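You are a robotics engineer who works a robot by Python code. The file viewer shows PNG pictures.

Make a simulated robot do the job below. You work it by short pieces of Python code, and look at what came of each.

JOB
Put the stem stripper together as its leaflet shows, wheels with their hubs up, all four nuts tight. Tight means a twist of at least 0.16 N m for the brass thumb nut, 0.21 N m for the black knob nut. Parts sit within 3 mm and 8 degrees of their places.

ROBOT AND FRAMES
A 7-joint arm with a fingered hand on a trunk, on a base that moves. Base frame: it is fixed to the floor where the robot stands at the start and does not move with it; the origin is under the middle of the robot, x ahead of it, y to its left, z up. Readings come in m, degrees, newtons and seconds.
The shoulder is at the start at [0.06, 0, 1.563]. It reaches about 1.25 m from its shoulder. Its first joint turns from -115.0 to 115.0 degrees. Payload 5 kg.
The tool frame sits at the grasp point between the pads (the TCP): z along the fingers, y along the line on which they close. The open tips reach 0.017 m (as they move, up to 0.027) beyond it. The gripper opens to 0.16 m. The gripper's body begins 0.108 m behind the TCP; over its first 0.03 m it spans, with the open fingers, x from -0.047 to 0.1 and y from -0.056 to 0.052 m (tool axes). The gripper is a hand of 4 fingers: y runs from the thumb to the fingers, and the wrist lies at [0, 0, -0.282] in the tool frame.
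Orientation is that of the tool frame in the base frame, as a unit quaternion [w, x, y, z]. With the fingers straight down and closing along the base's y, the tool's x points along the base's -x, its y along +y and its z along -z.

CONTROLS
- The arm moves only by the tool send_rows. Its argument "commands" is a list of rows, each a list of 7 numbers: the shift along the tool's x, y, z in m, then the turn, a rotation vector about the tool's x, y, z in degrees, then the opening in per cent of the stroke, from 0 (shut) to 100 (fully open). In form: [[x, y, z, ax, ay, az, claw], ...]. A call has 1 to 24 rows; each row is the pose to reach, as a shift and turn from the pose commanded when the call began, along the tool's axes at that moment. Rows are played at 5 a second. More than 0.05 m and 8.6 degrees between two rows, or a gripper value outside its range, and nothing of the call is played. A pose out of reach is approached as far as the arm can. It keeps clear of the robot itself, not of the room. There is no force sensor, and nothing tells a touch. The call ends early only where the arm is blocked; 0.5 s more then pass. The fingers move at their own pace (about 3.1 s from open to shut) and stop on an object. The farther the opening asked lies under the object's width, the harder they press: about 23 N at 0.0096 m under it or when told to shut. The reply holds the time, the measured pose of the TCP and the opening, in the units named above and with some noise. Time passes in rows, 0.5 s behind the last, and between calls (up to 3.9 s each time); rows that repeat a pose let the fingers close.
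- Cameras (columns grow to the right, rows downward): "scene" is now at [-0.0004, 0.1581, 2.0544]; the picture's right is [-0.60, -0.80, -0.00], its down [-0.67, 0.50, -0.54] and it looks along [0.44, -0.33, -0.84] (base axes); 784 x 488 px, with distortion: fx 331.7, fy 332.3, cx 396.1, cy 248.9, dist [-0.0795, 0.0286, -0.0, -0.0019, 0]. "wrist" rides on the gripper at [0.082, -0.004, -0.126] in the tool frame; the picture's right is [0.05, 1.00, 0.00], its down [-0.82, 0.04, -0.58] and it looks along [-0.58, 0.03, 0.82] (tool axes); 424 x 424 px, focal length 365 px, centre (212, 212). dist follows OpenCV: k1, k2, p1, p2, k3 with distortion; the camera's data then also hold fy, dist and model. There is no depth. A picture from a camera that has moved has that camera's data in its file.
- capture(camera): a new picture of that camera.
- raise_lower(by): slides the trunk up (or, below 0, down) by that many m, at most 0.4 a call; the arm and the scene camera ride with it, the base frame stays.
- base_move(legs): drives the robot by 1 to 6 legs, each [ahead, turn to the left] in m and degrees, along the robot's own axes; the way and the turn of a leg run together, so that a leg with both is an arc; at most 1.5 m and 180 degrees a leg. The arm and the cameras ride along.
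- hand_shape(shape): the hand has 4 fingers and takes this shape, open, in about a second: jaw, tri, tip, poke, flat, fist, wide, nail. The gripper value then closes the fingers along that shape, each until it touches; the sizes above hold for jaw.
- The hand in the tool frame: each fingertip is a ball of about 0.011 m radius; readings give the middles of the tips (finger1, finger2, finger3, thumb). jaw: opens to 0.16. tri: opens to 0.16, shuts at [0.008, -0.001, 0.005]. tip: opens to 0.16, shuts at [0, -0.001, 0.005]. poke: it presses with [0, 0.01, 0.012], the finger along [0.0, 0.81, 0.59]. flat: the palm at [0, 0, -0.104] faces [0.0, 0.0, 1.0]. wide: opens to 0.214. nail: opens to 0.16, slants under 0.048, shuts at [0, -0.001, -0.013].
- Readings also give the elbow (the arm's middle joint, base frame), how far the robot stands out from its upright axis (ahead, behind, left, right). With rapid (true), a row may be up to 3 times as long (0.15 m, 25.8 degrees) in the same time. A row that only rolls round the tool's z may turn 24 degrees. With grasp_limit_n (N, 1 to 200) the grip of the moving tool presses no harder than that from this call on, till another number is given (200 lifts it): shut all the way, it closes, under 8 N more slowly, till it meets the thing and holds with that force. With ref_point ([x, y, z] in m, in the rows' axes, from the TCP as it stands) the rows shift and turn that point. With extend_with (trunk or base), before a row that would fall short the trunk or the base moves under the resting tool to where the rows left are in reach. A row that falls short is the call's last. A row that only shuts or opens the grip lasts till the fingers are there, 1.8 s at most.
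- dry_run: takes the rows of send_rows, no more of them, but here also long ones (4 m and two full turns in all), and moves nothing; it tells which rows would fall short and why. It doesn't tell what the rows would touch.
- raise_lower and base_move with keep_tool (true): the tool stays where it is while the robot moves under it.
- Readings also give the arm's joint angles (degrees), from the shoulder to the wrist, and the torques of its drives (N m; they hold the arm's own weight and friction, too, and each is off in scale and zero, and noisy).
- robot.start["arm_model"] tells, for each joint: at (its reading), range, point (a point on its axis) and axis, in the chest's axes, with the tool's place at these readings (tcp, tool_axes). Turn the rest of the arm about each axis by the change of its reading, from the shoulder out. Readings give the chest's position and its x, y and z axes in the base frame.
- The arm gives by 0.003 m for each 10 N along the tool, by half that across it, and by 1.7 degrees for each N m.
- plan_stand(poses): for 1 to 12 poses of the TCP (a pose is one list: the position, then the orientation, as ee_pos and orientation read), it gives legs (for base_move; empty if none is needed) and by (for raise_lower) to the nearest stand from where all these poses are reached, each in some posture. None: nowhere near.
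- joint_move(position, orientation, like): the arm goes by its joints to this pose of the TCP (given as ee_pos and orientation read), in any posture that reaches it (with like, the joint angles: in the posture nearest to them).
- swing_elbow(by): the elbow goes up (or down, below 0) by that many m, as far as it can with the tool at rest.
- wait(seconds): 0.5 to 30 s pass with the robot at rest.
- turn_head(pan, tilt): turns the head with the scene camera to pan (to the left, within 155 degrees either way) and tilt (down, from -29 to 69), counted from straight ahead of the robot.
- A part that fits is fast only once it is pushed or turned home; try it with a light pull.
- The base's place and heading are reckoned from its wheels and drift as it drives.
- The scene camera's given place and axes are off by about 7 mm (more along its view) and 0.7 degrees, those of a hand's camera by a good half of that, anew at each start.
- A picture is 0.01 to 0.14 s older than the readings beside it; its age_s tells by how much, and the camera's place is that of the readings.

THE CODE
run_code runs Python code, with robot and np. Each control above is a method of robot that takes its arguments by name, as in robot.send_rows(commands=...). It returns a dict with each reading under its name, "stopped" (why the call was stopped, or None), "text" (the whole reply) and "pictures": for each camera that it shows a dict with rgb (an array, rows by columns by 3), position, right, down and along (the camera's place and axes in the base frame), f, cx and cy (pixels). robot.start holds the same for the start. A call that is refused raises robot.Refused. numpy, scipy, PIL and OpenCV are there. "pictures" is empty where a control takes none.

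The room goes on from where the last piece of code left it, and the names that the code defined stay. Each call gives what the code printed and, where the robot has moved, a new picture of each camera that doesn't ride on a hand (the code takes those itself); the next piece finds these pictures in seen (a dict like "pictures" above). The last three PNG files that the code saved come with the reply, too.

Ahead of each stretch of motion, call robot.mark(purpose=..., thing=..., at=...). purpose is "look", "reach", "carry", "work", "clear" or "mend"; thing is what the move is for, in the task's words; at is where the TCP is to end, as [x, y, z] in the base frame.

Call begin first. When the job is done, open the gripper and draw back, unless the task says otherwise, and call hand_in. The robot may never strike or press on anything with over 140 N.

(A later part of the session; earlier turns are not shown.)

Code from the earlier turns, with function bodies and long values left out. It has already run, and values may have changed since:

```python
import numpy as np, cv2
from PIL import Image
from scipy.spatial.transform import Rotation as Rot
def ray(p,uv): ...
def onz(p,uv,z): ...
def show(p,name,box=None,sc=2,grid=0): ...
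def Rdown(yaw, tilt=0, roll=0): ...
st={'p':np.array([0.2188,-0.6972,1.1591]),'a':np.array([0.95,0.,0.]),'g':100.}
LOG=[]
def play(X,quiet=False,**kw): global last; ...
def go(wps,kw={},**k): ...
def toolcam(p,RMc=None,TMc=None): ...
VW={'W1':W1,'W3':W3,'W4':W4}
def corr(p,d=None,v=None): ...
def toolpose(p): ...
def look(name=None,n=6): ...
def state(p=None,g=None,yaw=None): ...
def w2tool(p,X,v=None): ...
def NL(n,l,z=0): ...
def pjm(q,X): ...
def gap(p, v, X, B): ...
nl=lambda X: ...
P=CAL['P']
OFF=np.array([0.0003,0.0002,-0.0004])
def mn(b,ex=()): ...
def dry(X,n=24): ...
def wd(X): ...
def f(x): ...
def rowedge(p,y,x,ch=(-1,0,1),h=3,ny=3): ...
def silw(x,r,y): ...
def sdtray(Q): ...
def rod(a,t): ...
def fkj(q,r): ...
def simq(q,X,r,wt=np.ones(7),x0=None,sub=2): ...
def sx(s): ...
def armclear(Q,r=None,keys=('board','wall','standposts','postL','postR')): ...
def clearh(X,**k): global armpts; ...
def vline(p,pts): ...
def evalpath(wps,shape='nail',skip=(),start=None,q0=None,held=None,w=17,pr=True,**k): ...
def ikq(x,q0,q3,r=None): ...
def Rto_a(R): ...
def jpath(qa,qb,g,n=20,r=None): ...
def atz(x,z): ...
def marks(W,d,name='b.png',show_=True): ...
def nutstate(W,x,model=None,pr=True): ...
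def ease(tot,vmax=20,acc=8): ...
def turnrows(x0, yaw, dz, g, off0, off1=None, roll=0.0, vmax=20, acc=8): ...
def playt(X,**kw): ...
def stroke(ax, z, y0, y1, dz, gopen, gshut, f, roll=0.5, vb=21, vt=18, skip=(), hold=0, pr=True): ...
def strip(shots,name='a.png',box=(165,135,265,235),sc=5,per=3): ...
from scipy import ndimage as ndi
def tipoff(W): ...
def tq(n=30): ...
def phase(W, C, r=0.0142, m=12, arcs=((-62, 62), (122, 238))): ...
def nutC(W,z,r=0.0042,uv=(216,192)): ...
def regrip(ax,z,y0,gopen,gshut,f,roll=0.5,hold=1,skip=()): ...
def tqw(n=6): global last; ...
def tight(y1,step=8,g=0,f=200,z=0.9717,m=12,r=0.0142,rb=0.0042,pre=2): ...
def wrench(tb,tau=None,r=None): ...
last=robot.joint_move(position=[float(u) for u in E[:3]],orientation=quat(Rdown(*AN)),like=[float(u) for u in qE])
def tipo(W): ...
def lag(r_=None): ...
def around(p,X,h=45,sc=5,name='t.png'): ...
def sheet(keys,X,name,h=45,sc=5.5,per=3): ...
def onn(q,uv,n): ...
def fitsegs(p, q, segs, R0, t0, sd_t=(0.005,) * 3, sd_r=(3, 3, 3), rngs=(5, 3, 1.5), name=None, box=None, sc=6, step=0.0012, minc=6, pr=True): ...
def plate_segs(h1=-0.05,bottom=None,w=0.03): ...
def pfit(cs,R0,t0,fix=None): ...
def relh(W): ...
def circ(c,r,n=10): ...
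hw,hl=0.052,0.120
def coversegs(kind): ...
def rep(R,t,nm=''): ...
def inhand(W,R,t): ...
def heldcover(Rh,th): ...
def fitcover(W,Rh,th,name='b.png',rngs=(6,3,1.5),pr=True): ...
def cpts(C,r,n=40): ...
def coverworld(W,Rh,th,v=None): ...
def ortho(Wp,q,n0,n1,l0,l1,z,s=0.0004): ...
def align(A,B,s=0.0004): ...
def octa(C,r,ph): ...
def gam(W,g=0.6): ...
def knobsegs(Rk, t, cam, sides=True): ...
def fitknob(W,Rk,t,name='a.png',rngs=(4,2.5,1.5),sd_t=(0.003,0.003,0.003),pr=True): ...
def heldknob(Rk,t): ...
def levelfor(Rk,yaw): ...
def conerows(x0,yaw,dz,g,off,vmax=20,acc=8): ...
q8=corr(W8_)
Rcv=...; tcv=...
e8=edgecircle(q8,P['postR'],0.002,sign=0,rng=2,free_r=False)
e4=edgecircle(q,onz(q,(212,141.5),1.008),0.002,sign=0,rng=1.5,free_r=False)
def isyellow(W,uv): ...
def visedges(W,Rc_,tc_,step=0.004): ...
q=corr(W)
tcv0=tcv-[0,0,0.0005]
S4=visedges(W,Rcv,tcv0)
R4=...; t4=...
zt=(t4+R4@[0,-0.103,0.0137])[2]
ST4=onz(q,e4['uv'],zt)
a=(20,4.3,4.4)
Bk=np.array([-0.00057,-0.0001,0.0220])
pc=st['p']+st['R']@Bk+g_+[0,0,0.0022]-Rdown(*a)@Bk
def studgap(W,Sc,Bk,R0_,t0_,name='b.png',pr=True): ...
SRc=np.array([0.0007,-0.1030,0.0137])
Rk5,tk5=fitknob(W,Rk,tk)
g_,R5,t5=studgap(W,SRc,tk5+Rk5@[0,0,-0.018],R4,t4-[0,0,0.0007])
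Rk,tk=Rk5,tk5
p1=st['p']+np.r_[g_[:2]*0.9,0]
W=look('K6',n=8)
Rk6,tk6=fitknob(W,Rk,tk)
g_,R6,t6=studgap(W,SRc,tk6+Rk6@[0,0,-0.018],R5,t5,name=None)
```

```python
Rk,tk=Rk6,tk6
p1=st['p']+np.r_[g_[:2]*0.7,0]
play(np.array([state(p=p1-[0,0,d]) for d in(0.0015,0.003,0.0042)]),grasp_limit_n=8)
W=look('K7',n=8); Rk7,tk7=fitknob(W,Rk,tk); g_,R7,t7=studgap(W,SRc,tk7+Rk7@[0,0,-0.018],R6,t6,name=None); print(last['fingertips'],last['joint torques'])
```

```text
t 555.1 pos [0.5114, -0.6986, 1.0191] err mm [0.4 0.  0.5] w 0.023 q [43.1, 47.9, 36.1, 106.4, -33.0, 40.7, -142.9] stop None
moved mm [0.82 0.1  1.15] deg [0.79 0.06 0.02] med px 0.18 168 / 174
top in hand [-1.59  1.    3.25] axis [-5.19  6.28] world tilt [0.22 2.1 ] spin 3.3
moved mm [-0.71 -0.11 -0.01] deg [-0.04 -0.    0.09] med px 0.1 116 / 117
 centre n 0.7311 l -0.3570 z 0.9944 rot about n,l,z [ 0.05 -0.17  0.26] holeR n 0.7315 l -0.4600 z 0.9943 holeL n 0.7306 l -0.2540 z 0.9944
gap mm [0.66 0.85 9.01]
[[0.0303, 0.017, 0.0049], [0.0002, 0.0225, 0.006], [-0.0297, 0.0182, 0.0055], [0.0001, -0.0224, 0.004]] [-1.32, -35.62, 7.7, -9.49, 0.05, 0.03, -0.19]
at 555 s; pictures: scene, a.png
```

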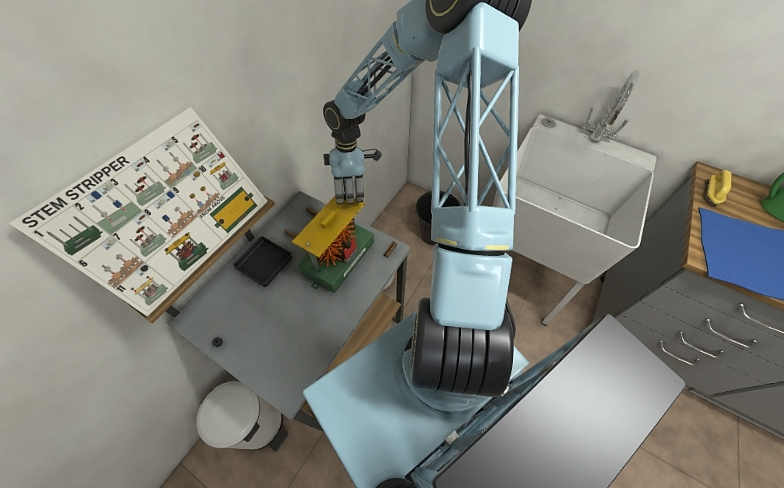

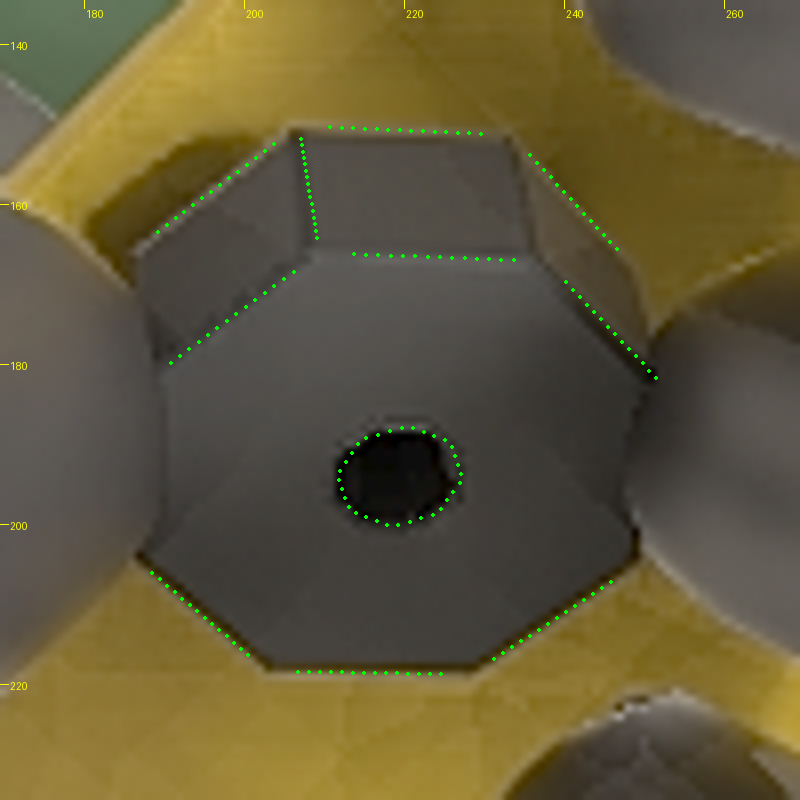

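```python
def holepx(W,uv=(219,194)):
    tcq=corr(toolcam(W)); im=W['rgb'].astype(float).mean(2); x,y=int(uv[0]),int(uv[1]); c=im[y-11:y+12,x-13:x+14]; c=cv2.resize(c,None,fx=6,fy=6,interpolation=cv2.INTER_CUBIC)
    bg=np.median(np.r_[c[:6].ravel(),c[-6:].ravel()]); m=ndi.binary_fill_holes(c<bg*0.55); lb,n=ndi.label(m); k=1+np.argmax(ndi.sum(m,lb,range(1,n+1))); yy,xx=np.nonzero(lb==k)
    return np.array([x-13+(xx.mean()+.5)/6-.5,y-11+(yy.mean()+.5)/6-.5]).round(2),round(len(xx)/36,1)
def faredge(W,x0=208,x1=226,y0=212,y1=226):
    g=W['rgb'][y0:y1,x0:x1,0].astype(float).mean(1); d=np.diff(g); k=d.argmax(); return round(y0+k+0.5+0.5*(d[k-1]-d[k+1])/(d[k-1]-2*d[k]+d[k+1]),2)
for k in ['K4','K5','K6','K7']: print(k,holepx(VW[k]),faredge(VW[k]),VW[k]['last']['ee_pos'][2],toolpose(VW[k])[0][2].round(4),VW[k]['st']['p'][2].round(4))
strip([gam(VW[k]) for k in ['K5','K6','K7']],'a.png',box=(175,135,265,225),sc=4.6)
```

```text
K4 (array([219.76, 194.29]), 150.6) 218.47 1.0574 1.0589 1.0563
K5 (array([219.59, 194.28]), 148.2) 218.47 1.0306 1.031 1.0303
K6 (array([218.66, 194.34]), 143.0) 218.29 1.0232 1.0238 1.0228
K7 (array([218.87, 194.49]), 148.3) 218.53 1.0191 1.02 1.0186
at 555 s; pictures: a.png
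```

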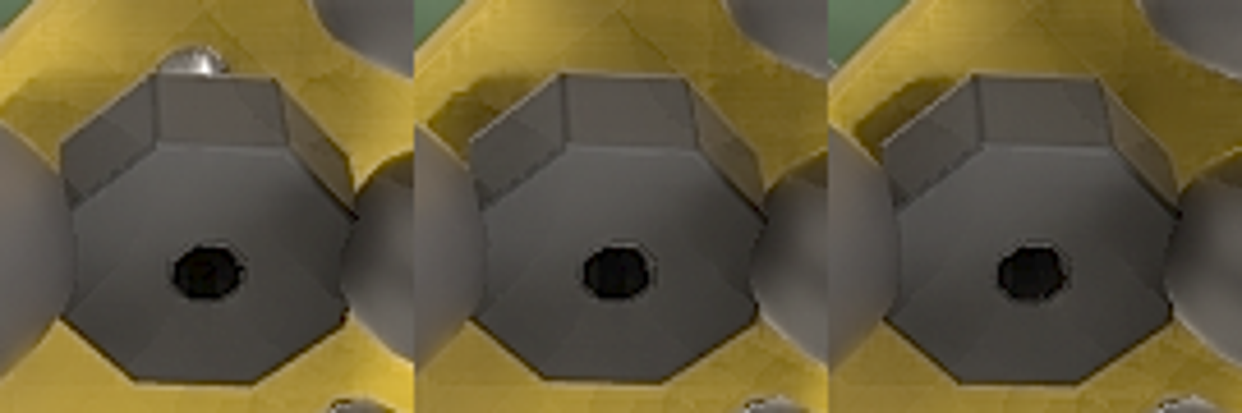

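```python
def torows(X):
    rows=[]; prev=np.zeros(3)
    for x in X:
        d=st['R'].T@(x[:3]-st['p']); rv=Rot.from_matrix(st['R'].T@Rdown(*x[3:6])).as_rotvec(degrees=True); n=np.linalg.norm(rv)
        if n>1e-6: rv=min((rv*(1+k*360/n) for k in(-1,0,1)),key=lambda c:np.linalg.norm(c-prev))
        prev=rv; rows.append([float(u) for u in (*d,*rv,np.clip(x[6],0,100))])
    return rows
def cone(x0,yaw,zf,g,off,ax1=None,vmax=20,acc=8):
    ax=x0[:3]+Rdown(*x0[3:6])@off; ax1=ax if ax1 is None else np.r_[ax1[:2],ax[2]]; X=[]
    for u in ease(yaw-x0[3],vmax,acc):
        a_=[x0[3]+(yaw-x0[3])*u,x0[4],x0[5]]; X.append(np.r_[ax+(ax1-ax)*min(1,2*u)+[0,0,zf(u)]-Rdown(*a_)@off,a_,g/1.6])
    return np.array(X)
piv=np.array([-0.0012,0.0001,0.0163]); print(nl(st['p']+st['R']@piv),nl(P['postR']-OFF))
AXR=NL(0.7324,-0.4597,1.0)
XT=cone(state(),-335,lambda u:-0.0009*min(1,u*8)-0.001*u,19,piv,AXR)
print(len(XT),mn(clearh(XT,shape='jaw',skip=('postR',)))); print(np.round(torows(XT),3)[[0,8,9,10,11,-1]]); dry(XT)
```

```text
n 0.7327 l -0.4597 z 1.0025 n 0.7322 l -0.4596 z 1.0084
20 cover-th 4
[[  0.      0.      0.      0.577  -0.592   7.673  11.875]
 [ -0.004   0.004   0.002  11.827 -12.137 157.296  11.875]
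 [ -0.004   0.003   0.002  13.269 -13.618 176.479  11.875]
 [ -0.005   0.002   0.002  14.712 -15.098 195.661  11.875]
 [ -0.005   0.001   0.002  16.154 -16.578 214.844  11.875]
 [  0.     -0.      0.002  26.539 -27.235 352.957  11.875]]
every row is in reach
fingertips at the last pose, as now bent (base frame): [[0.477, -0.695, 1.011], [0.501, -0.677, 1.012], [0.531, -0.669, 1.015], [0.521, -0.719, 1.011]]
at 555 s; pictures: scene
```

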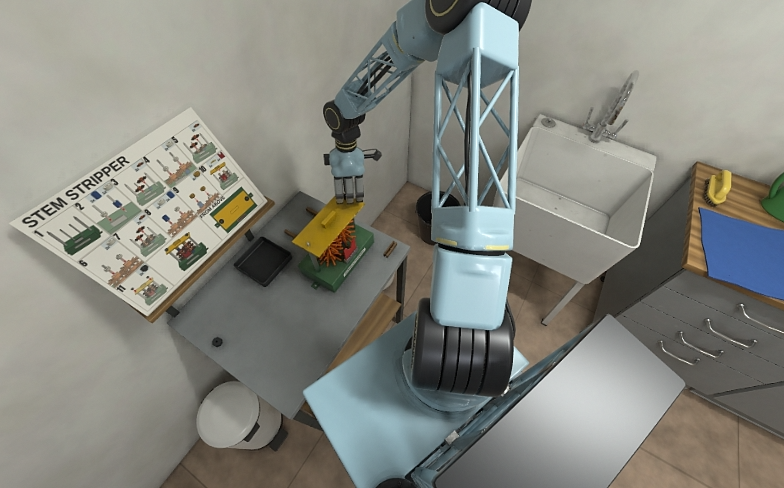

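```python
robot.mark(purpose='work',thing='black knob nut',at=[float(u) for u in XT[-1,:3]])
playt(XT,grasp_limit_n=8)
W=look('K8',n=8); Rk8,tk8=fitknob(W,Rk,tk); print(holepx(W),faredge(W)); g_,R8,t8=studgap(W,SRc,tk8+Rk8@[0,0,-0.018],R6,t6,name='b.png'); print(last['fingertips'],last['joint torques'],lag())
```

```text
t 559.6 pos [0.5102, -0.6982, 1.0181] err mm [-0.8  0.4  1.4] w 0.0231 q [-23.0, 58.0, -54.5, 106.2, 62.1, 57.6, 138.5] stop None
moved mm [0.86 0.32 2.61] deg [ 0.22 -0.04  4.28] med px 0.2 167 / 174
top in hand [-1.67  0.93  1.77] axis [-5.26  5.7 ] world tilt [0.34 1.61] spin -0.9
(array([219.01, 196.57]), 153.9) 220.63
moved mm [ 1.35 -1.14  0.39] deg [-0.1   0.01  0.01] med px 0.1 161 / 162
 centre n 0.7331 l -0.3580 z 0.9948 rot about n,l,z [-0.01 -0.15  0.18] holeR n 0.7334 l -0.4610 z 0.9948 holeL n 0.7328 l -0.2550 z 0.9947
gap mm [ 0.36 -0.87  9.4 ]
[[0.0303, 0.017, 0.0049], [0.0002, 0.0225, 0.006], [-0.0297, 0.0182, 0.0055], [0.0001, -0.0224, 0.004]] [0.88, -36.18, -11.88, -7.16, -0.27, 0.28, -0.13] -0.08
at 560 s; pictures: scene, a.png, b.png
```

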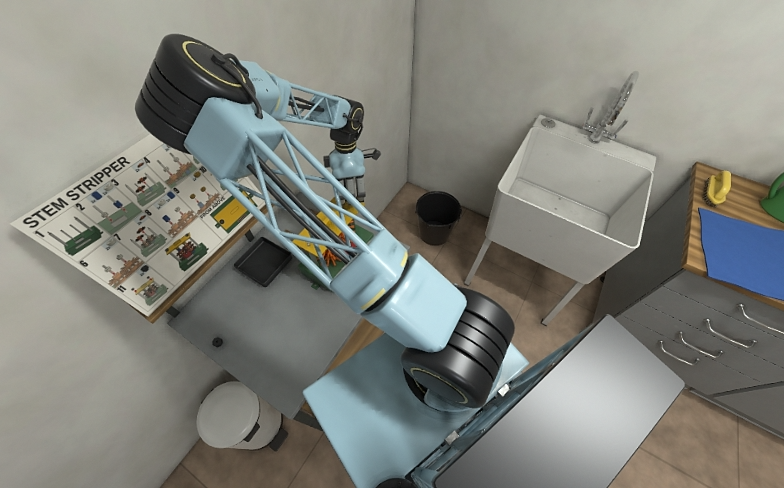

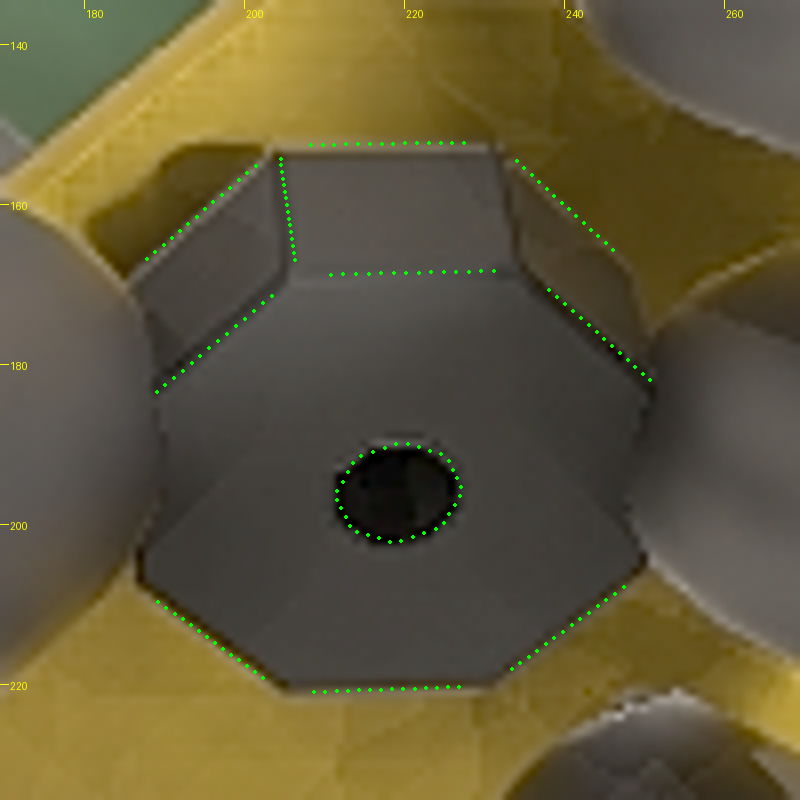

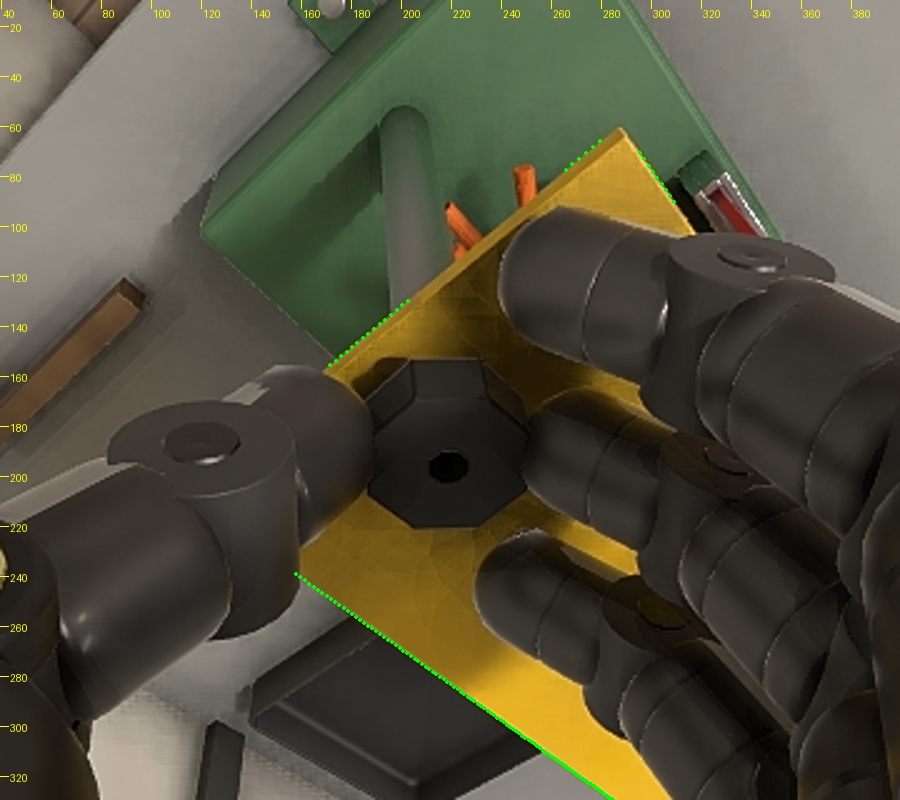

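```python
PJ=np.array([0,0.0006,0.005])
def backrows(ax,z,y0,gopen,roll=1.0,vb=22,piv0=None):
    x0=state(g=gopen); X=[x0]; a0=x0[:3]+st['R']@PJ; a1=np.r_[ax[:2],z-PJ[2]]
    for u in ease(y0-x0[3],vb,9):
        w_=min(1,3*u); a_=[x0[3]+(y0-x0[3])*u,x0[4]*(1-w_),x0[5]+(roll-x0[5])*w_]; X.append(np.r_[a0+(a1-a0)*w_-Rdown(*a_)@PJ,a_,gopen/1.6])
    return np.array(X)
def playparts(X,**kw):
    # split where a call would end near a whole turn with a changed lean
    return playt(X,**kw)
XB=backrows(AXR,1.0176,27,38); rows=np.array(torows(XB)); print(len(XB)); print(rows[-5:].round(3)); print(mn(clearh(XB,shape='jaw',skip=('postR',))))
print(np.round([np.linalg.norm((Rot.from_rotvec(rows[i,3:6],degrees=True).inv()*Rot.from_rotvec(rows[i+1,3:6],degrees=True)).as_rotvec(degrees=True)[:2]) for i in range(len(rows)-1)],1))
```

```text
19
[[  -0.002    0.001   -0.001  -23.462   -2.18  -290.056   23.75 ]
 [  -0.002    0.001   -0.001  -32.994  -12.232 -310.916   23.75 ]
 [  -0.002    0.001   -0.001  -56.428  -40.237 -327.358   23.75 ]
 [  -0.002    0.001   -0.001 -147.167 -159.529 -276.197   23.75 ]
 [  -0.003    0.001   -0.001    3.323    4.393   -2.125   23.75 ]]
cover-th 3
[1.1 2.  2.1 1.8 1.6 1.4 0.6 0.4 0.4 0.4 0.4 0.4 0.4 0.4 0.4 0.4 0.3 0.2]
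at 560 s; pictures: none, as the robot has not moved
```

```python
def torows(X):
    rows=[]; zt=st['R'].T@[0,0,1.]
    for x in X:
        d=st['R'].T@(x[:3]-st['p'])
        rv=(x[3]-st['a'][0])*zt if np.allclose(x[4:6],st['a'][1:],atol=1e-6) else Rot.from_matrix(st['R'].T@Rdown(*x[3:6])).as_rotvec(degrees=True)
        rows.append([float(u) for u in (*d,*rv,np.clip(x[6],0,100))])
    return rows
def at_axis(ax,z,yaw,g,tilt=0,roll=1.0): a_=(yaw,tilt,roll); return np.r_[np.r_[ax[:2],z-PJ[2]]-Rdown(*a_)@PJ,a_,g/1.6]
def ret_grip(ax,z,y0,gopen,gshut,f,hold=1,skip=('postR',)):
    x0=state(); z0=x0[2]; X=[at_axis(ax,z0+(z-z0)*u,x0[3]+(y0-x0[3])*u,gopen,*x0[4:6]) for u in ease(y0-x0[3],22,9)]
    b=clearh(np.array(X),shape='jaw',skip=skip); assert min(v[0] for v in b.values())>0.0005,mn(b)
    xc=X[-1].copy(); xc[6]=gshut/1.6; return playt(np.array(X+[xc]*(1+hold)),grasp_limit_n=f)
def turn(ax,y1,dz,g,f,vt=20,gopen=None,skip=('postR',)):
    x0=state(); X=[at_axis(ax,x0[2]+dz*u,x0[3]+(y1-x0[3])*u,g,*x0[4:6]) for u in ease(y1-x0[3],vt,8)]
    b=clearh(np.array(X),shape='jaw',skip=skip); assert min(v[0] for v in b.values())>0.0,mn(b)
    if gopen: xo=X[-1].copy(); xo[6]=gopen/1.6; X.append(xo)
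    return playt(np.array(X),grasp_limit_n=f)
x0=state(g=38); x1=at_axis(AXR,1.0178,-330,38)
play(np.array([x0,(x0+x1)/2,x1]),grasp_limit_n=8)
Wo=look('K9',n=6)
ret_grip(AXR,1.0174,27,38,20,8,hold=2)
W=look('K10',n=6); print(last['fingertips'])
strip([gam(VW[k]) for k in ['K8','K9','K10']],'a.png',box=(170,140,270,240),sc=4.2)
```

```text
t 562.3 pos [0.5131, -0.6974, 1.0169] err mm [ 0.2 -0.4 -0.9] w 0.0388 q [-26.4, 57.4, -55.2, 108.5, 62.0, 51.8, 134.9] stop None
t 568.2 pos [0.5133, -0.6973, 1.0166] err mm [ 0.4 -0.3 -0.8] w 0.0239 q [33.6, 44.0, 26.0, 108.5, -31.6, 35.7, -148.0] stop None
[[0.0301, 0.0193, 0.0053], [0.0002, 0.0227, 0.0068], [-0.0304, 0.0189, 0.0054], [0.0007, -0.0243, 0.0036]]
at 568 s; pictures: scene, a.png
```

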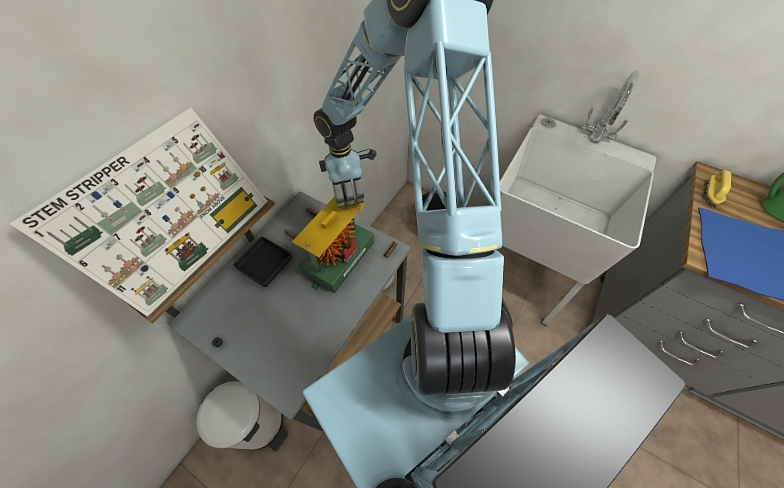

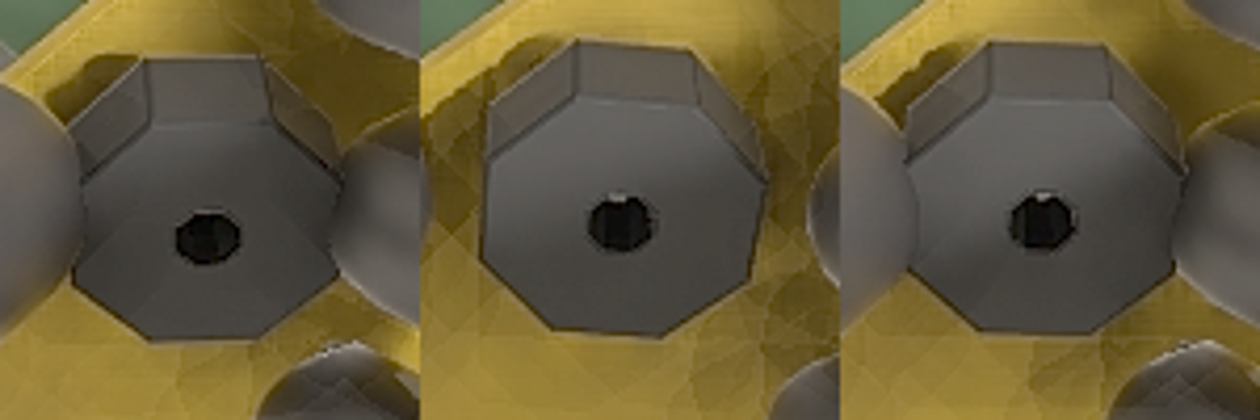

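```python
turn(AXR,-333,-0.0012,20,8)
W=look('K11',n=8); print(last['fingertips'],last['joint torques'],lag())
def bore(keys,name='b.png'):
    ims=[]
    for k in keys:
        c,_=holepx(VW[k],(217,192)); x,y=np.round(c).astype(int); ims.append(Image.fromarray(gam(VW[k])['rgb'][y-12:y+13,x-12:x+13]).resize((250,250),Image.BICUBIC))
        g=VW[k]['rgb'][y-6:y+4,x-4:x+5].astype(float).mean(2); print(k,c,np.sort(g,1)[:,-3:].mean(1).round())
    I=Image.new('RGB',(250*len(ims),250)); [I.paste(im,(250*i,0)) for i,im in enumerate(ims)]; I.save(name)
strip([gam(VW[k]) for k in ['K10','K11']],'a.png',box=(150,120,290,250),sc=4.2,per=2); bore(['K9','K10','K11'])
```

```text
t 572.6 pos [0.5142, -0.6962, 1.0167] err mm [1.3 0.8 0.5] w 0.0221 q [-26.4, 57.7, -55.5, 108.3, 62.2, 52.4, 137.9] stop None
[[0.0301, 0.0193, 0.0053], [0.0002, 0.0227, 0.0068], [-0.0307, 0.0196, 0.0043], [0.0007, -0.0243, 0.0036]] [-0.73, -37.14, -12.21, -8.75, 0.15, 0.2, -0.08] -0.18
K9 [217.5  193.34] [70.  4.  3.  4.  4.  4.  4.  4.  4.  4.]
K10 [217.68 193.08] [39.  3.  4.  4.  4.  4.  4.  4.  4.  4.]
K11 [218.54 192.13] [14.  3.  4.  4.  5.  5.  5.  5.  5.  5.]
at 573 s; pictures: scene, a.png, b.png
```

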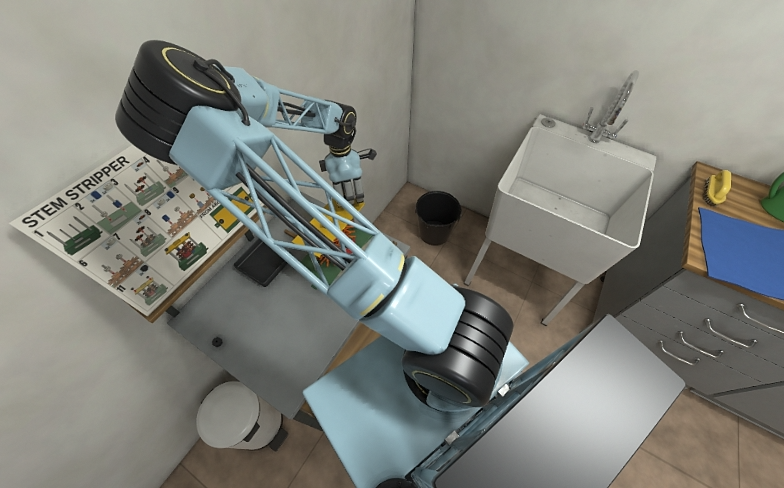

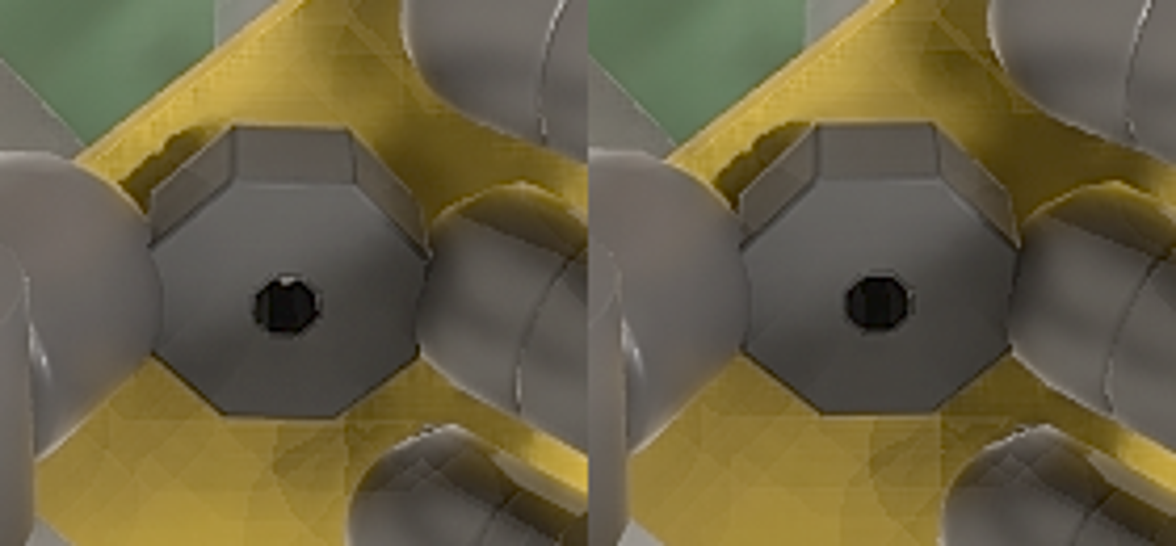

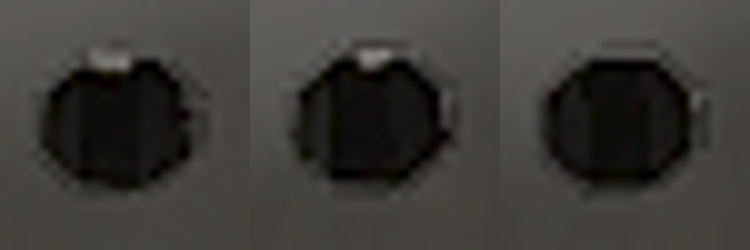

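```python
play(np.array([state(g=38)]),grasp_limit_n=8)
W=look('K12',n=8); bore(['K9','K10','K11','K12'])
strip([gam(VW[k]) for k in ['K9','K12']],'a.png',box=(150,110,290,250),sc=4.2,per=2)
def knobh(k,R0_,t0_,Sc,name=None):
    W=VW[k]; q=corr(W); S=visedges(W,R0_,t0_); R,t=fitsegs(W,q,S,R0_,t0_,sd_t=(0.002,0.002,0.0003),sd_r=(0.1,0.1,0.1),rngs=(3,1.5,1),name=name,box=(40,10,400,330),sc=2.5,pr=False)
    ax=t+R@Sc; o,v=ray(q,holepx(W,(217,192))[0]); s=((ax-o)[:2]@v[:2])/(v[:2]@v[:2]); Xk=o+v*s
    print(k,'knob top above cover %.2f'%((Xk[2]-(t+R@[Sc[0],Sc[1],0])[2])*1000),'side miss %.2f'%(np.linalg.norm((Xk-ax)[:2])*1000),nl(t))
for k in ['K7','K8','K9','K10','K11','K12']: knobh(k,R6,t6,SRc,name='c.png' if k=='K12' else None)
```

```text
t 574.6 pos [0.5136, -0.6966, 1.0165] err mm [0.7 0.4 0.3] w 0.0367 q [-26.3, 57.6, -55.4, 108.4, 62.1, 52.3, 137.7] stop None
K9 [217.5  193.34] [70.  4.  3.  4.  4.  4.  4.  4.  4.  4.]
K10 [217.68 193.08] [39.  3.  4.  4.  4.  4.  4.  4.  4.  4.]
K11 [218.54 192.13] [14.  3.  4.  4.  5.  5.  5.  5.  5.  5.]
K12 [218.  193.4] [27. 25.  3.  5.  6.  6.  6.  6.  6.  7.]
K7 knob top above cover 22.14 side miss 0.14 n 0.7311 l -0.3570 z 0.9943
K8 knob top above cover 23.37 side miss 1.13 n 0.7332 l -0.3579 z 0.9947
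K9 knob top above cover 21.23 side miss 0.11 n 0.7334 l -0.3566 z 0.9943
K10 knob top above cover 23.08 side miss 1.03 n 0.7330 l -0.3571 z 0.9945
K11 knob top above cover 20.02 side miss 0.06 n 0.7328 l -0.3565 z 0.9941
K12 knob top above cover 20.07 side miss 0.54 n 0.7322 l -0.3567 z 0.9945
at 575 s; pictures: scene, b.png, a.png, c.png
```

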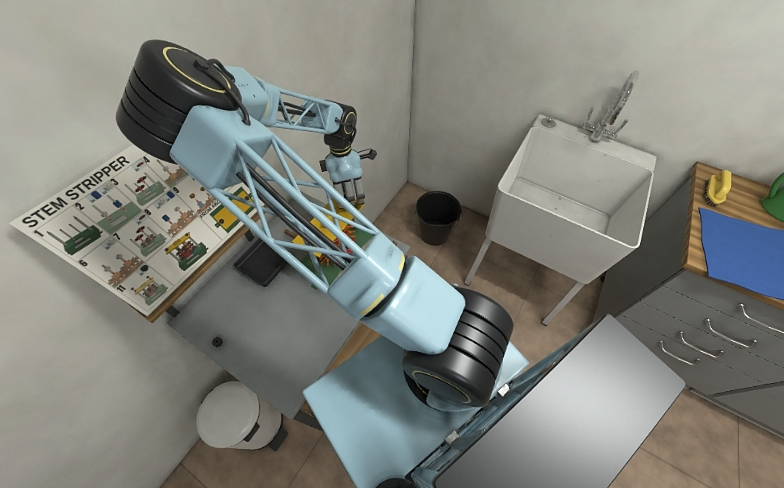

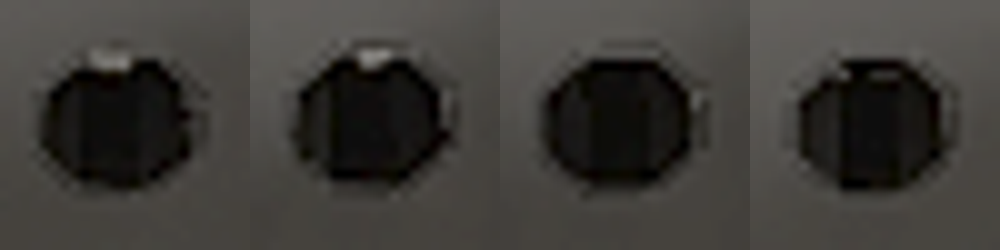

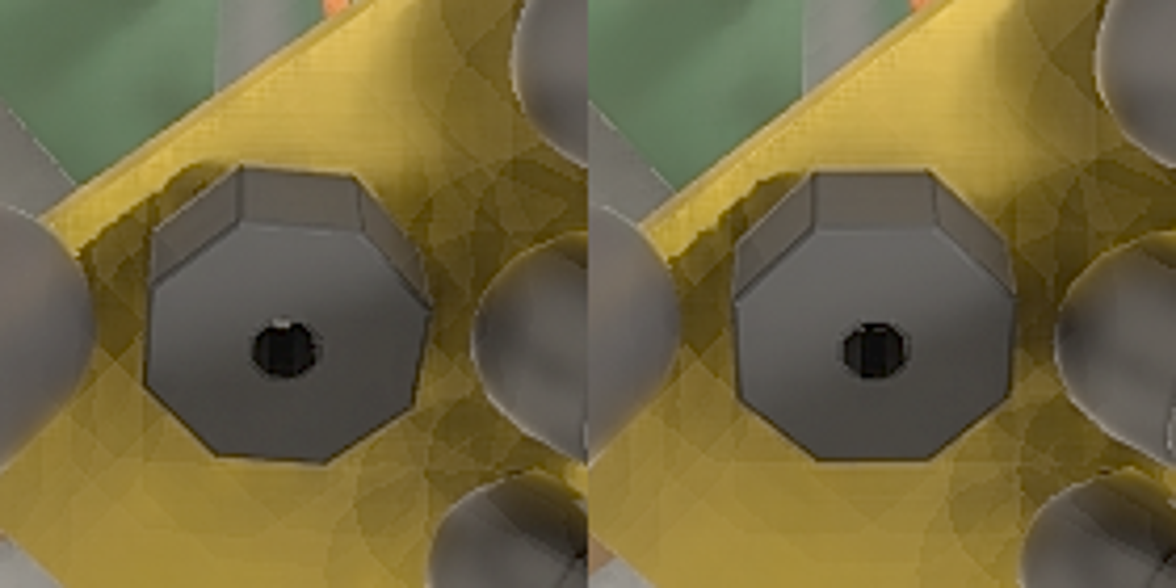

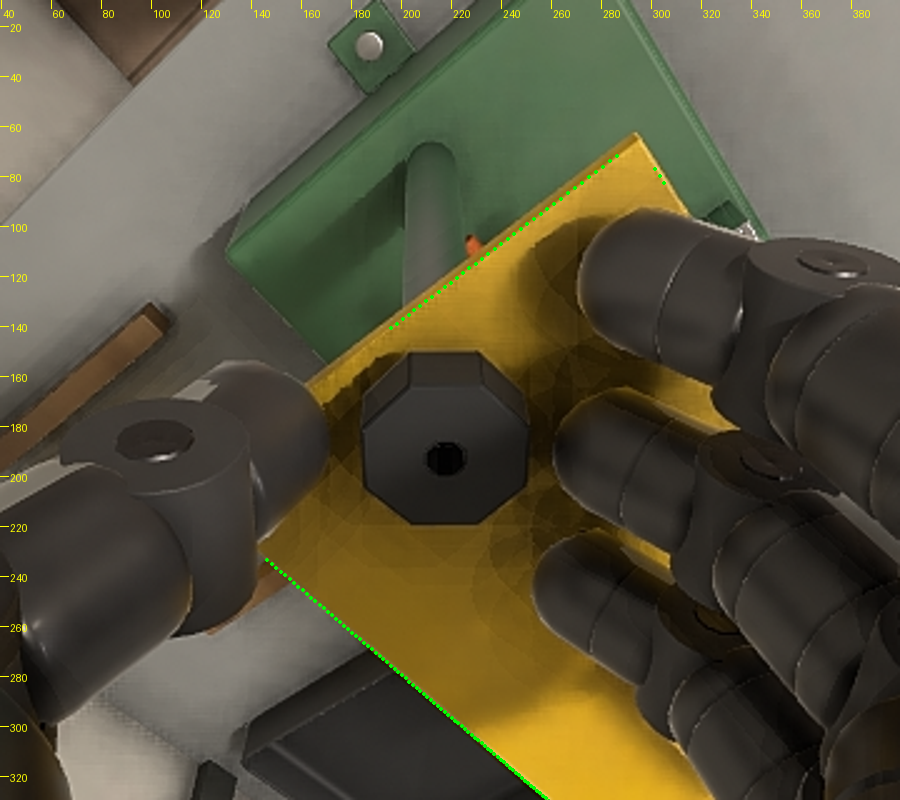

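```python
def knobyaw(W,z,near):
    q=corr(W); C=onz(q,holepx(W,(217,192))[0],z); ph=phase(gam(W),C,r=0.0149,m=8,arcs=((-62,62),(122,238)))[0]; y=ph+22.5; return round(y+45*np.round((near-y)/45),1),ph
y0,ph=knobyaw(VW['K12'],1.0143,25); print(y0,ph,knobyaw(VW['K9'],1.0153,25))
ret_grip(AXR,1.0166,y0,38,20,8,hold=1)
turn(AXR,y0-362,-0.001,20,8,gopen=38)
W=look('K13',n=8); knobh('K13',R6,t6,SRc,name='c.png'); print(knobyaw(W,1.0133,25)); bore(['K12','K13'])
```

```text
29.8 7.3 (np.float64(26.5), np.float64(4.0))
t 580.3 pos [0.5135, -0.6996, 1.0172] err mm [ 0.6 -2.6  0.6] w 0.0238 q [33.5, 44.1, 25.9, 108.2, -31.5, 35.9, -151.2] stop None
t 585.7 pos [0.5123, -0.6972, 1.0165] err mm [-0.6 -0.2  0.9] w 0.0376 q [-26.9, 58.0, -56.2, 108.5, 62.7, 52.7, 136.5] stop None
K13 knob top above cover 19.19 side miss 0.20 n 0.7329 l -0.3564 z 0.9945
(np.float64(33.9), np.float64(11.4))
K12 [218.  193.4] [27. 25.  3.  5.  6.  6.  6.  6.  6.  7.]
K13 [217.94 192.97] [14.  6.  6.  6.  6.  7.  6.  6.  6.  6.]
at 586 s; pictures: scene, c.png, b.png
```

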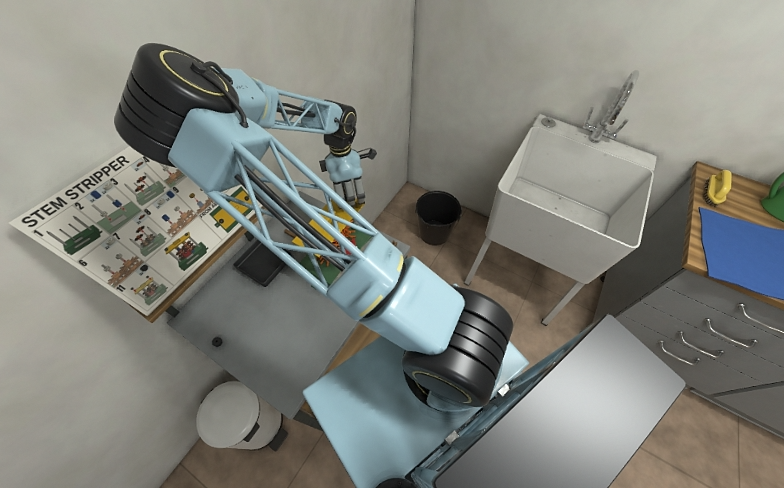

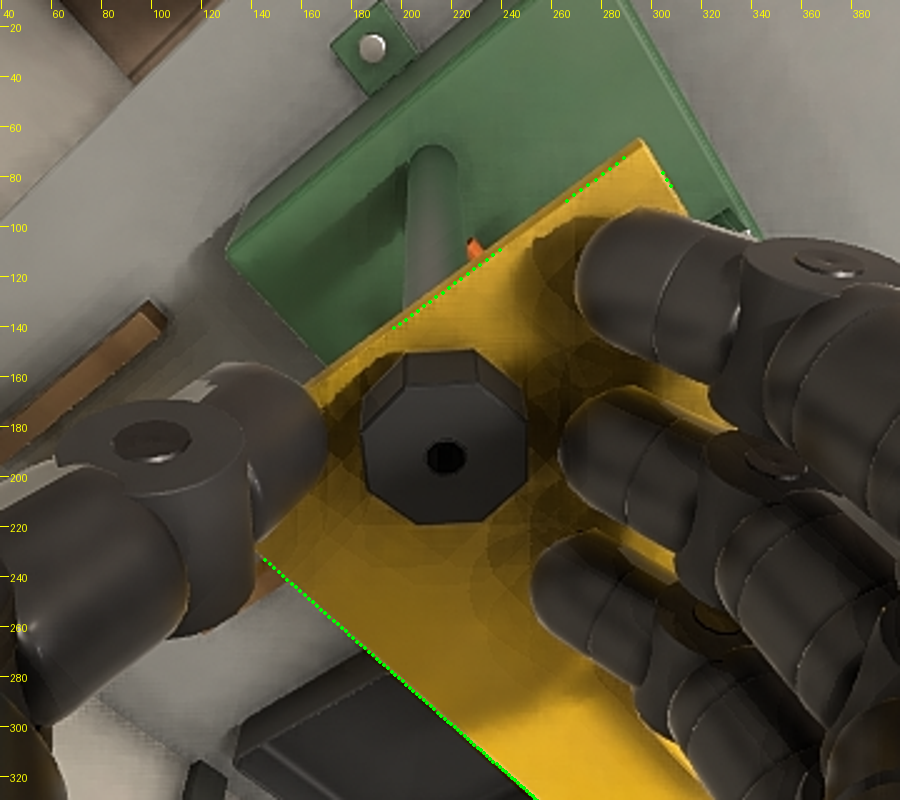

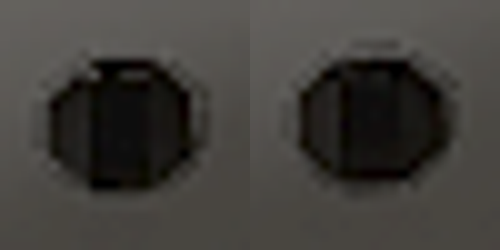

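```python
ret_grip(AXR,1.0157,33.9,38,20,8,hold=1)
turn(AXR,-338,-0.001,20,8)
W=look('K14',n=8); knobh('K14',R6,t6,SRc); print(knobyaw(W,1.0123,-338),last['fingertips'],last['joint torques'],lag()); show(gam(W),'a.png',box=(140,110,300,260),sc=5)
```

```text
t 591.6 pos [0.513, -0.6987, 1.0161] err mm [ 0.  -1.7  0.4] w 0.0242 q [33.9, 44.4, 26.4, 108.3, -32.3, 36.0, -154.4] stop None
t 596.4 pos [0.5129, -0.6988, 1.0147] err mm [ 0.  -1.8  0. ] w 0.0229 q [-27.2, 58.8, -56.9, 108.4, 63.7, 53.5, 141.9] stop None
K14 knob top above cover 20.47 side miss 1.24 n 0.7334 l -0.3575 z 0.9949
(np.float64(-333.0), np.float64(4.5)) [[0.0306, 0.0164, 0.0046], [0.0, 0.0228, 0.0054], [-0.0305, 0.0204, 0.0042], [0.0004, -0.0229, 0.0037]] [0.93, -35.49, -13.1, -5.13, -0.76, 0.05, -0.17] -0.21
at 596 s; pictures: scene, a.png
```

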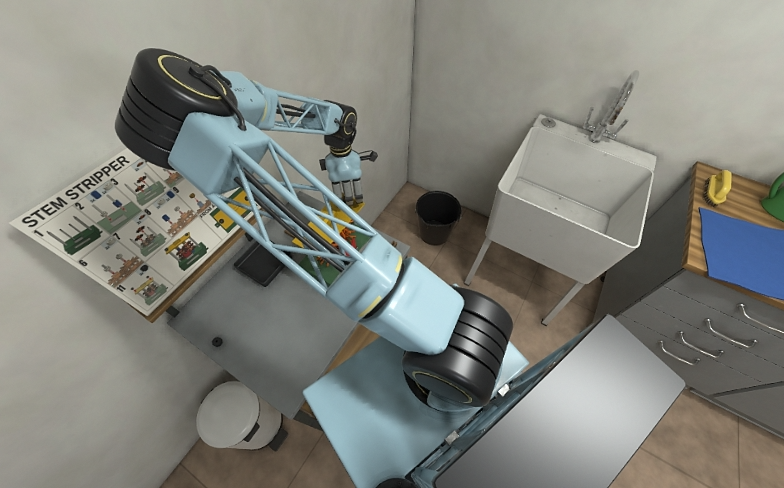

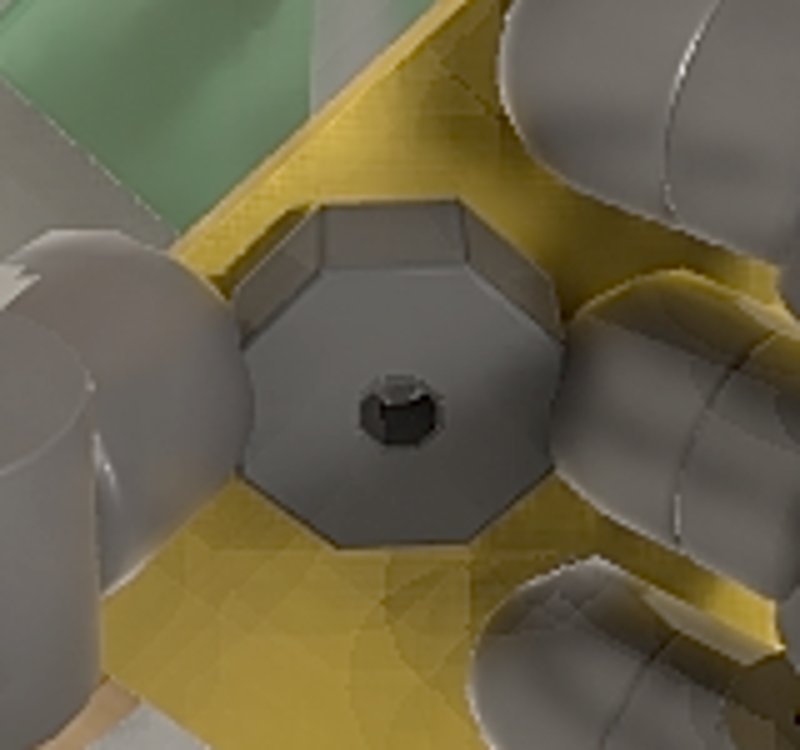

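```python
for i,(s,r) in enumerate(LOG):
    if s['g']<1 and r.get('shape')!='jaw' and r['time']<525 and r['time']>300:
        f=np.array(r['fingertips']); print(i,r['time'],r['shape'],round(s['a'][0]),round(np.linalg.norm(f[1]-f[3])*1000,1),r['grip_width'],r['joint torques'][6])
print([(round(s['a'][0]),r['joint torques'][6]) for s,r in LOG[-12:]])
```

```text
116 309.0 nail -20 41.2 0.0174 0.13
117 310.6 nail -20 38.9 0.0161 0.08
118 315.3 nail -112 38.0 0.016 -0.04
119 316.6 nail -112 38.0 0.016 0.13
120 317.7 nail -112 38.6 0.016 0.05
144 416.5 tip -154 42.3 0.0222 0.32
145 417.3 tip -162 42.3 0.0222 0.11
146 418.1 tip -170 42.3 0.0222 -0.06
147 418.6 tip -170 42.3 0.0219 0.02
148 419.3 tip -170 43.4 0.0212 0.0
149 420.2 tip -170 28.2 0.0182 -0.01
167 503.9 tip -186 43.1 0.0209 0.46
[(20, -0.3), (20, 0.08), (20, -0.19), (-335, -0.13), (-330, 0.1), (27, 0.03), (-333, -0.08), (-333, -0.27), (30, -0.07), (-332, -0.1), (34, 0.11), (-338, -0.17)]
at 596 s; pictures: none, as the robot has not moved
```

```python
play(np.array([state(g=38)]),grasp_limit_n=8)
W=look('K15',n=6); knobh('K15',R6,t6,SRc); y0,ph=knobyaw(W,1.0123,-153); print(y0,ph)
ret_grip(AXR,1.0150,y0,38,0,200,hold=2)
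def kstate(nm,z=1.0123):
    W=look(nm,n=5); q=corr(W); C=onz(q,holepx(W,(217,192))[0],z); ph=phase(gam(W),C,r=0.0149,m=8,arcs=((-62,62),(122,238))); f=np.array(last['fingertips'])
    print(nm,'yaw',st['a'][0].round(1),'phase',ph[0],'slip',round((ph[0]+22.5-st['a'][0]+22.5)%45-22.5,1),'tips',round(np.linalg.norm(f[1]-f[3])*1000,1),f[1],f[3],'in hand',(w2tool(W,C)*1000).round(1),'tq',last['joint torques'][4:],'lag',lag()); return W
W=kstate('K16'); show(gam(W),'a.png',box=(140,110,300,260),sc=5)
```

```text
t 597.9 pos [0.513, -0.6972, 1.0147] err mm [ 0.1 -0.2  0. ] w 0.0379 q [-27.2, 58.7, -56.8, 108.4, 63.6, 53.4, 141.8] stop None
K15 knob top above cover 20.39 side miss 1.10 n 0.7317 l -0.3572 z 0.9945
-153.3 4.2
t 602.1 pos [0.5118, -0.6956, 1.0149] err mm [-0.5  0.2 -0.1] w 0.0164 q [-1.7, 41.8, -19.3, 110.2, 24.8, 30.8, -14.5] stop None
K16 yaw -153.3 phase 5.1 slip 0.9 tips 49.8 [-0.0006  0.0252  0.0069] [ 0.0002 -0.0245  0.0037] in hand [-0.3  0.7  3.9] tq [-0.15, -0.2, -0.22] lag -0.35
at 602 s; pictures: scene, a.png
```

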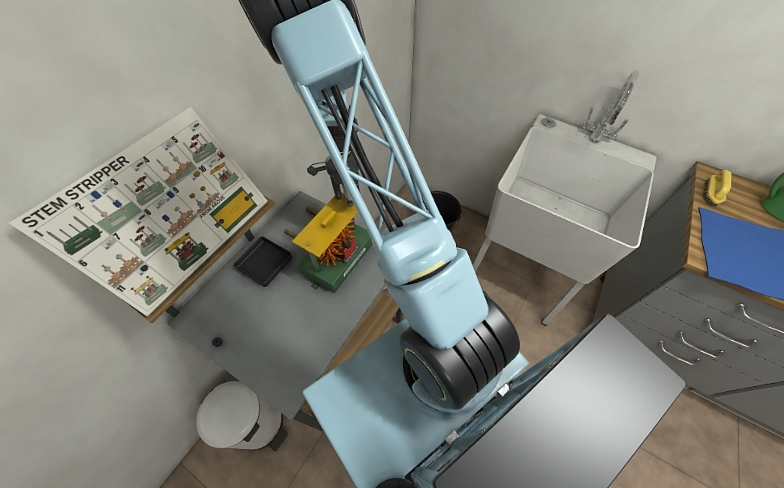

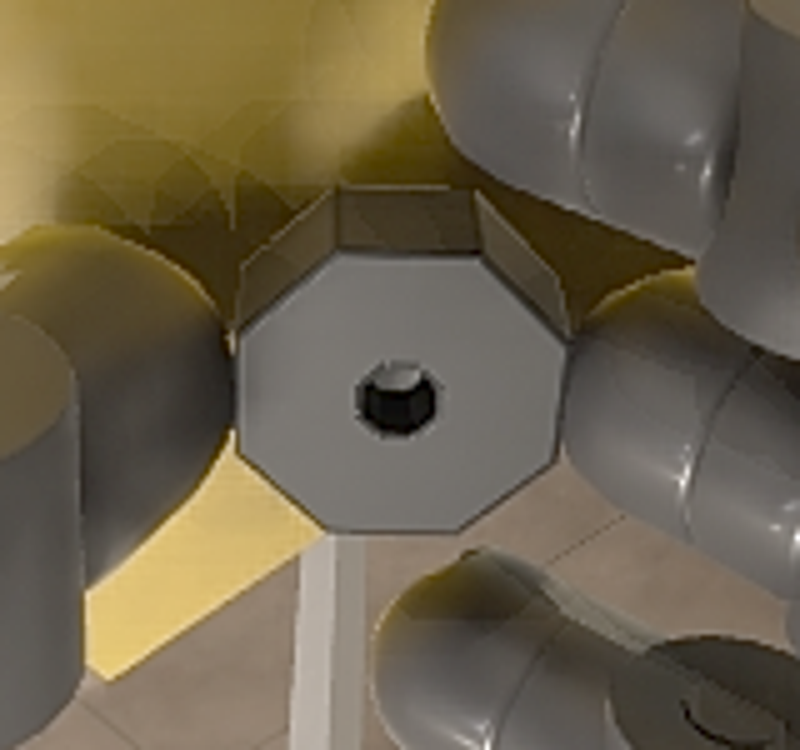

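```python
W=look('K17',n=5); strip([gam(VW[k]) for k in ['K14','K16','K17']],'a.png',box=(160,120,290,250),sc=3.4); print(holepx(W,(217,192)),holepx(VW['K16'],(217,192)))
R16,t16=fitknob(W,np.c_[[1.,0,0],[0,-1,0],[0,0,-1]],np.array([-0.0003,0.0007,0.0039]),name='b.png')
```

```text
(array([218.84, 190.72]), 155.1) (array([218.85, 190.71]), 155.7)
moved mm [1.38 0.   1.99] deg [ 0.22 -2.72  0.91] med px 0.23 187 / 190
top in hand [1.08 0.7  1.91] axis [-2.72  0.24] world tilt [-2.77 -0.55] spin -0.9
at 602 s; pictures: a.png, b.png
```

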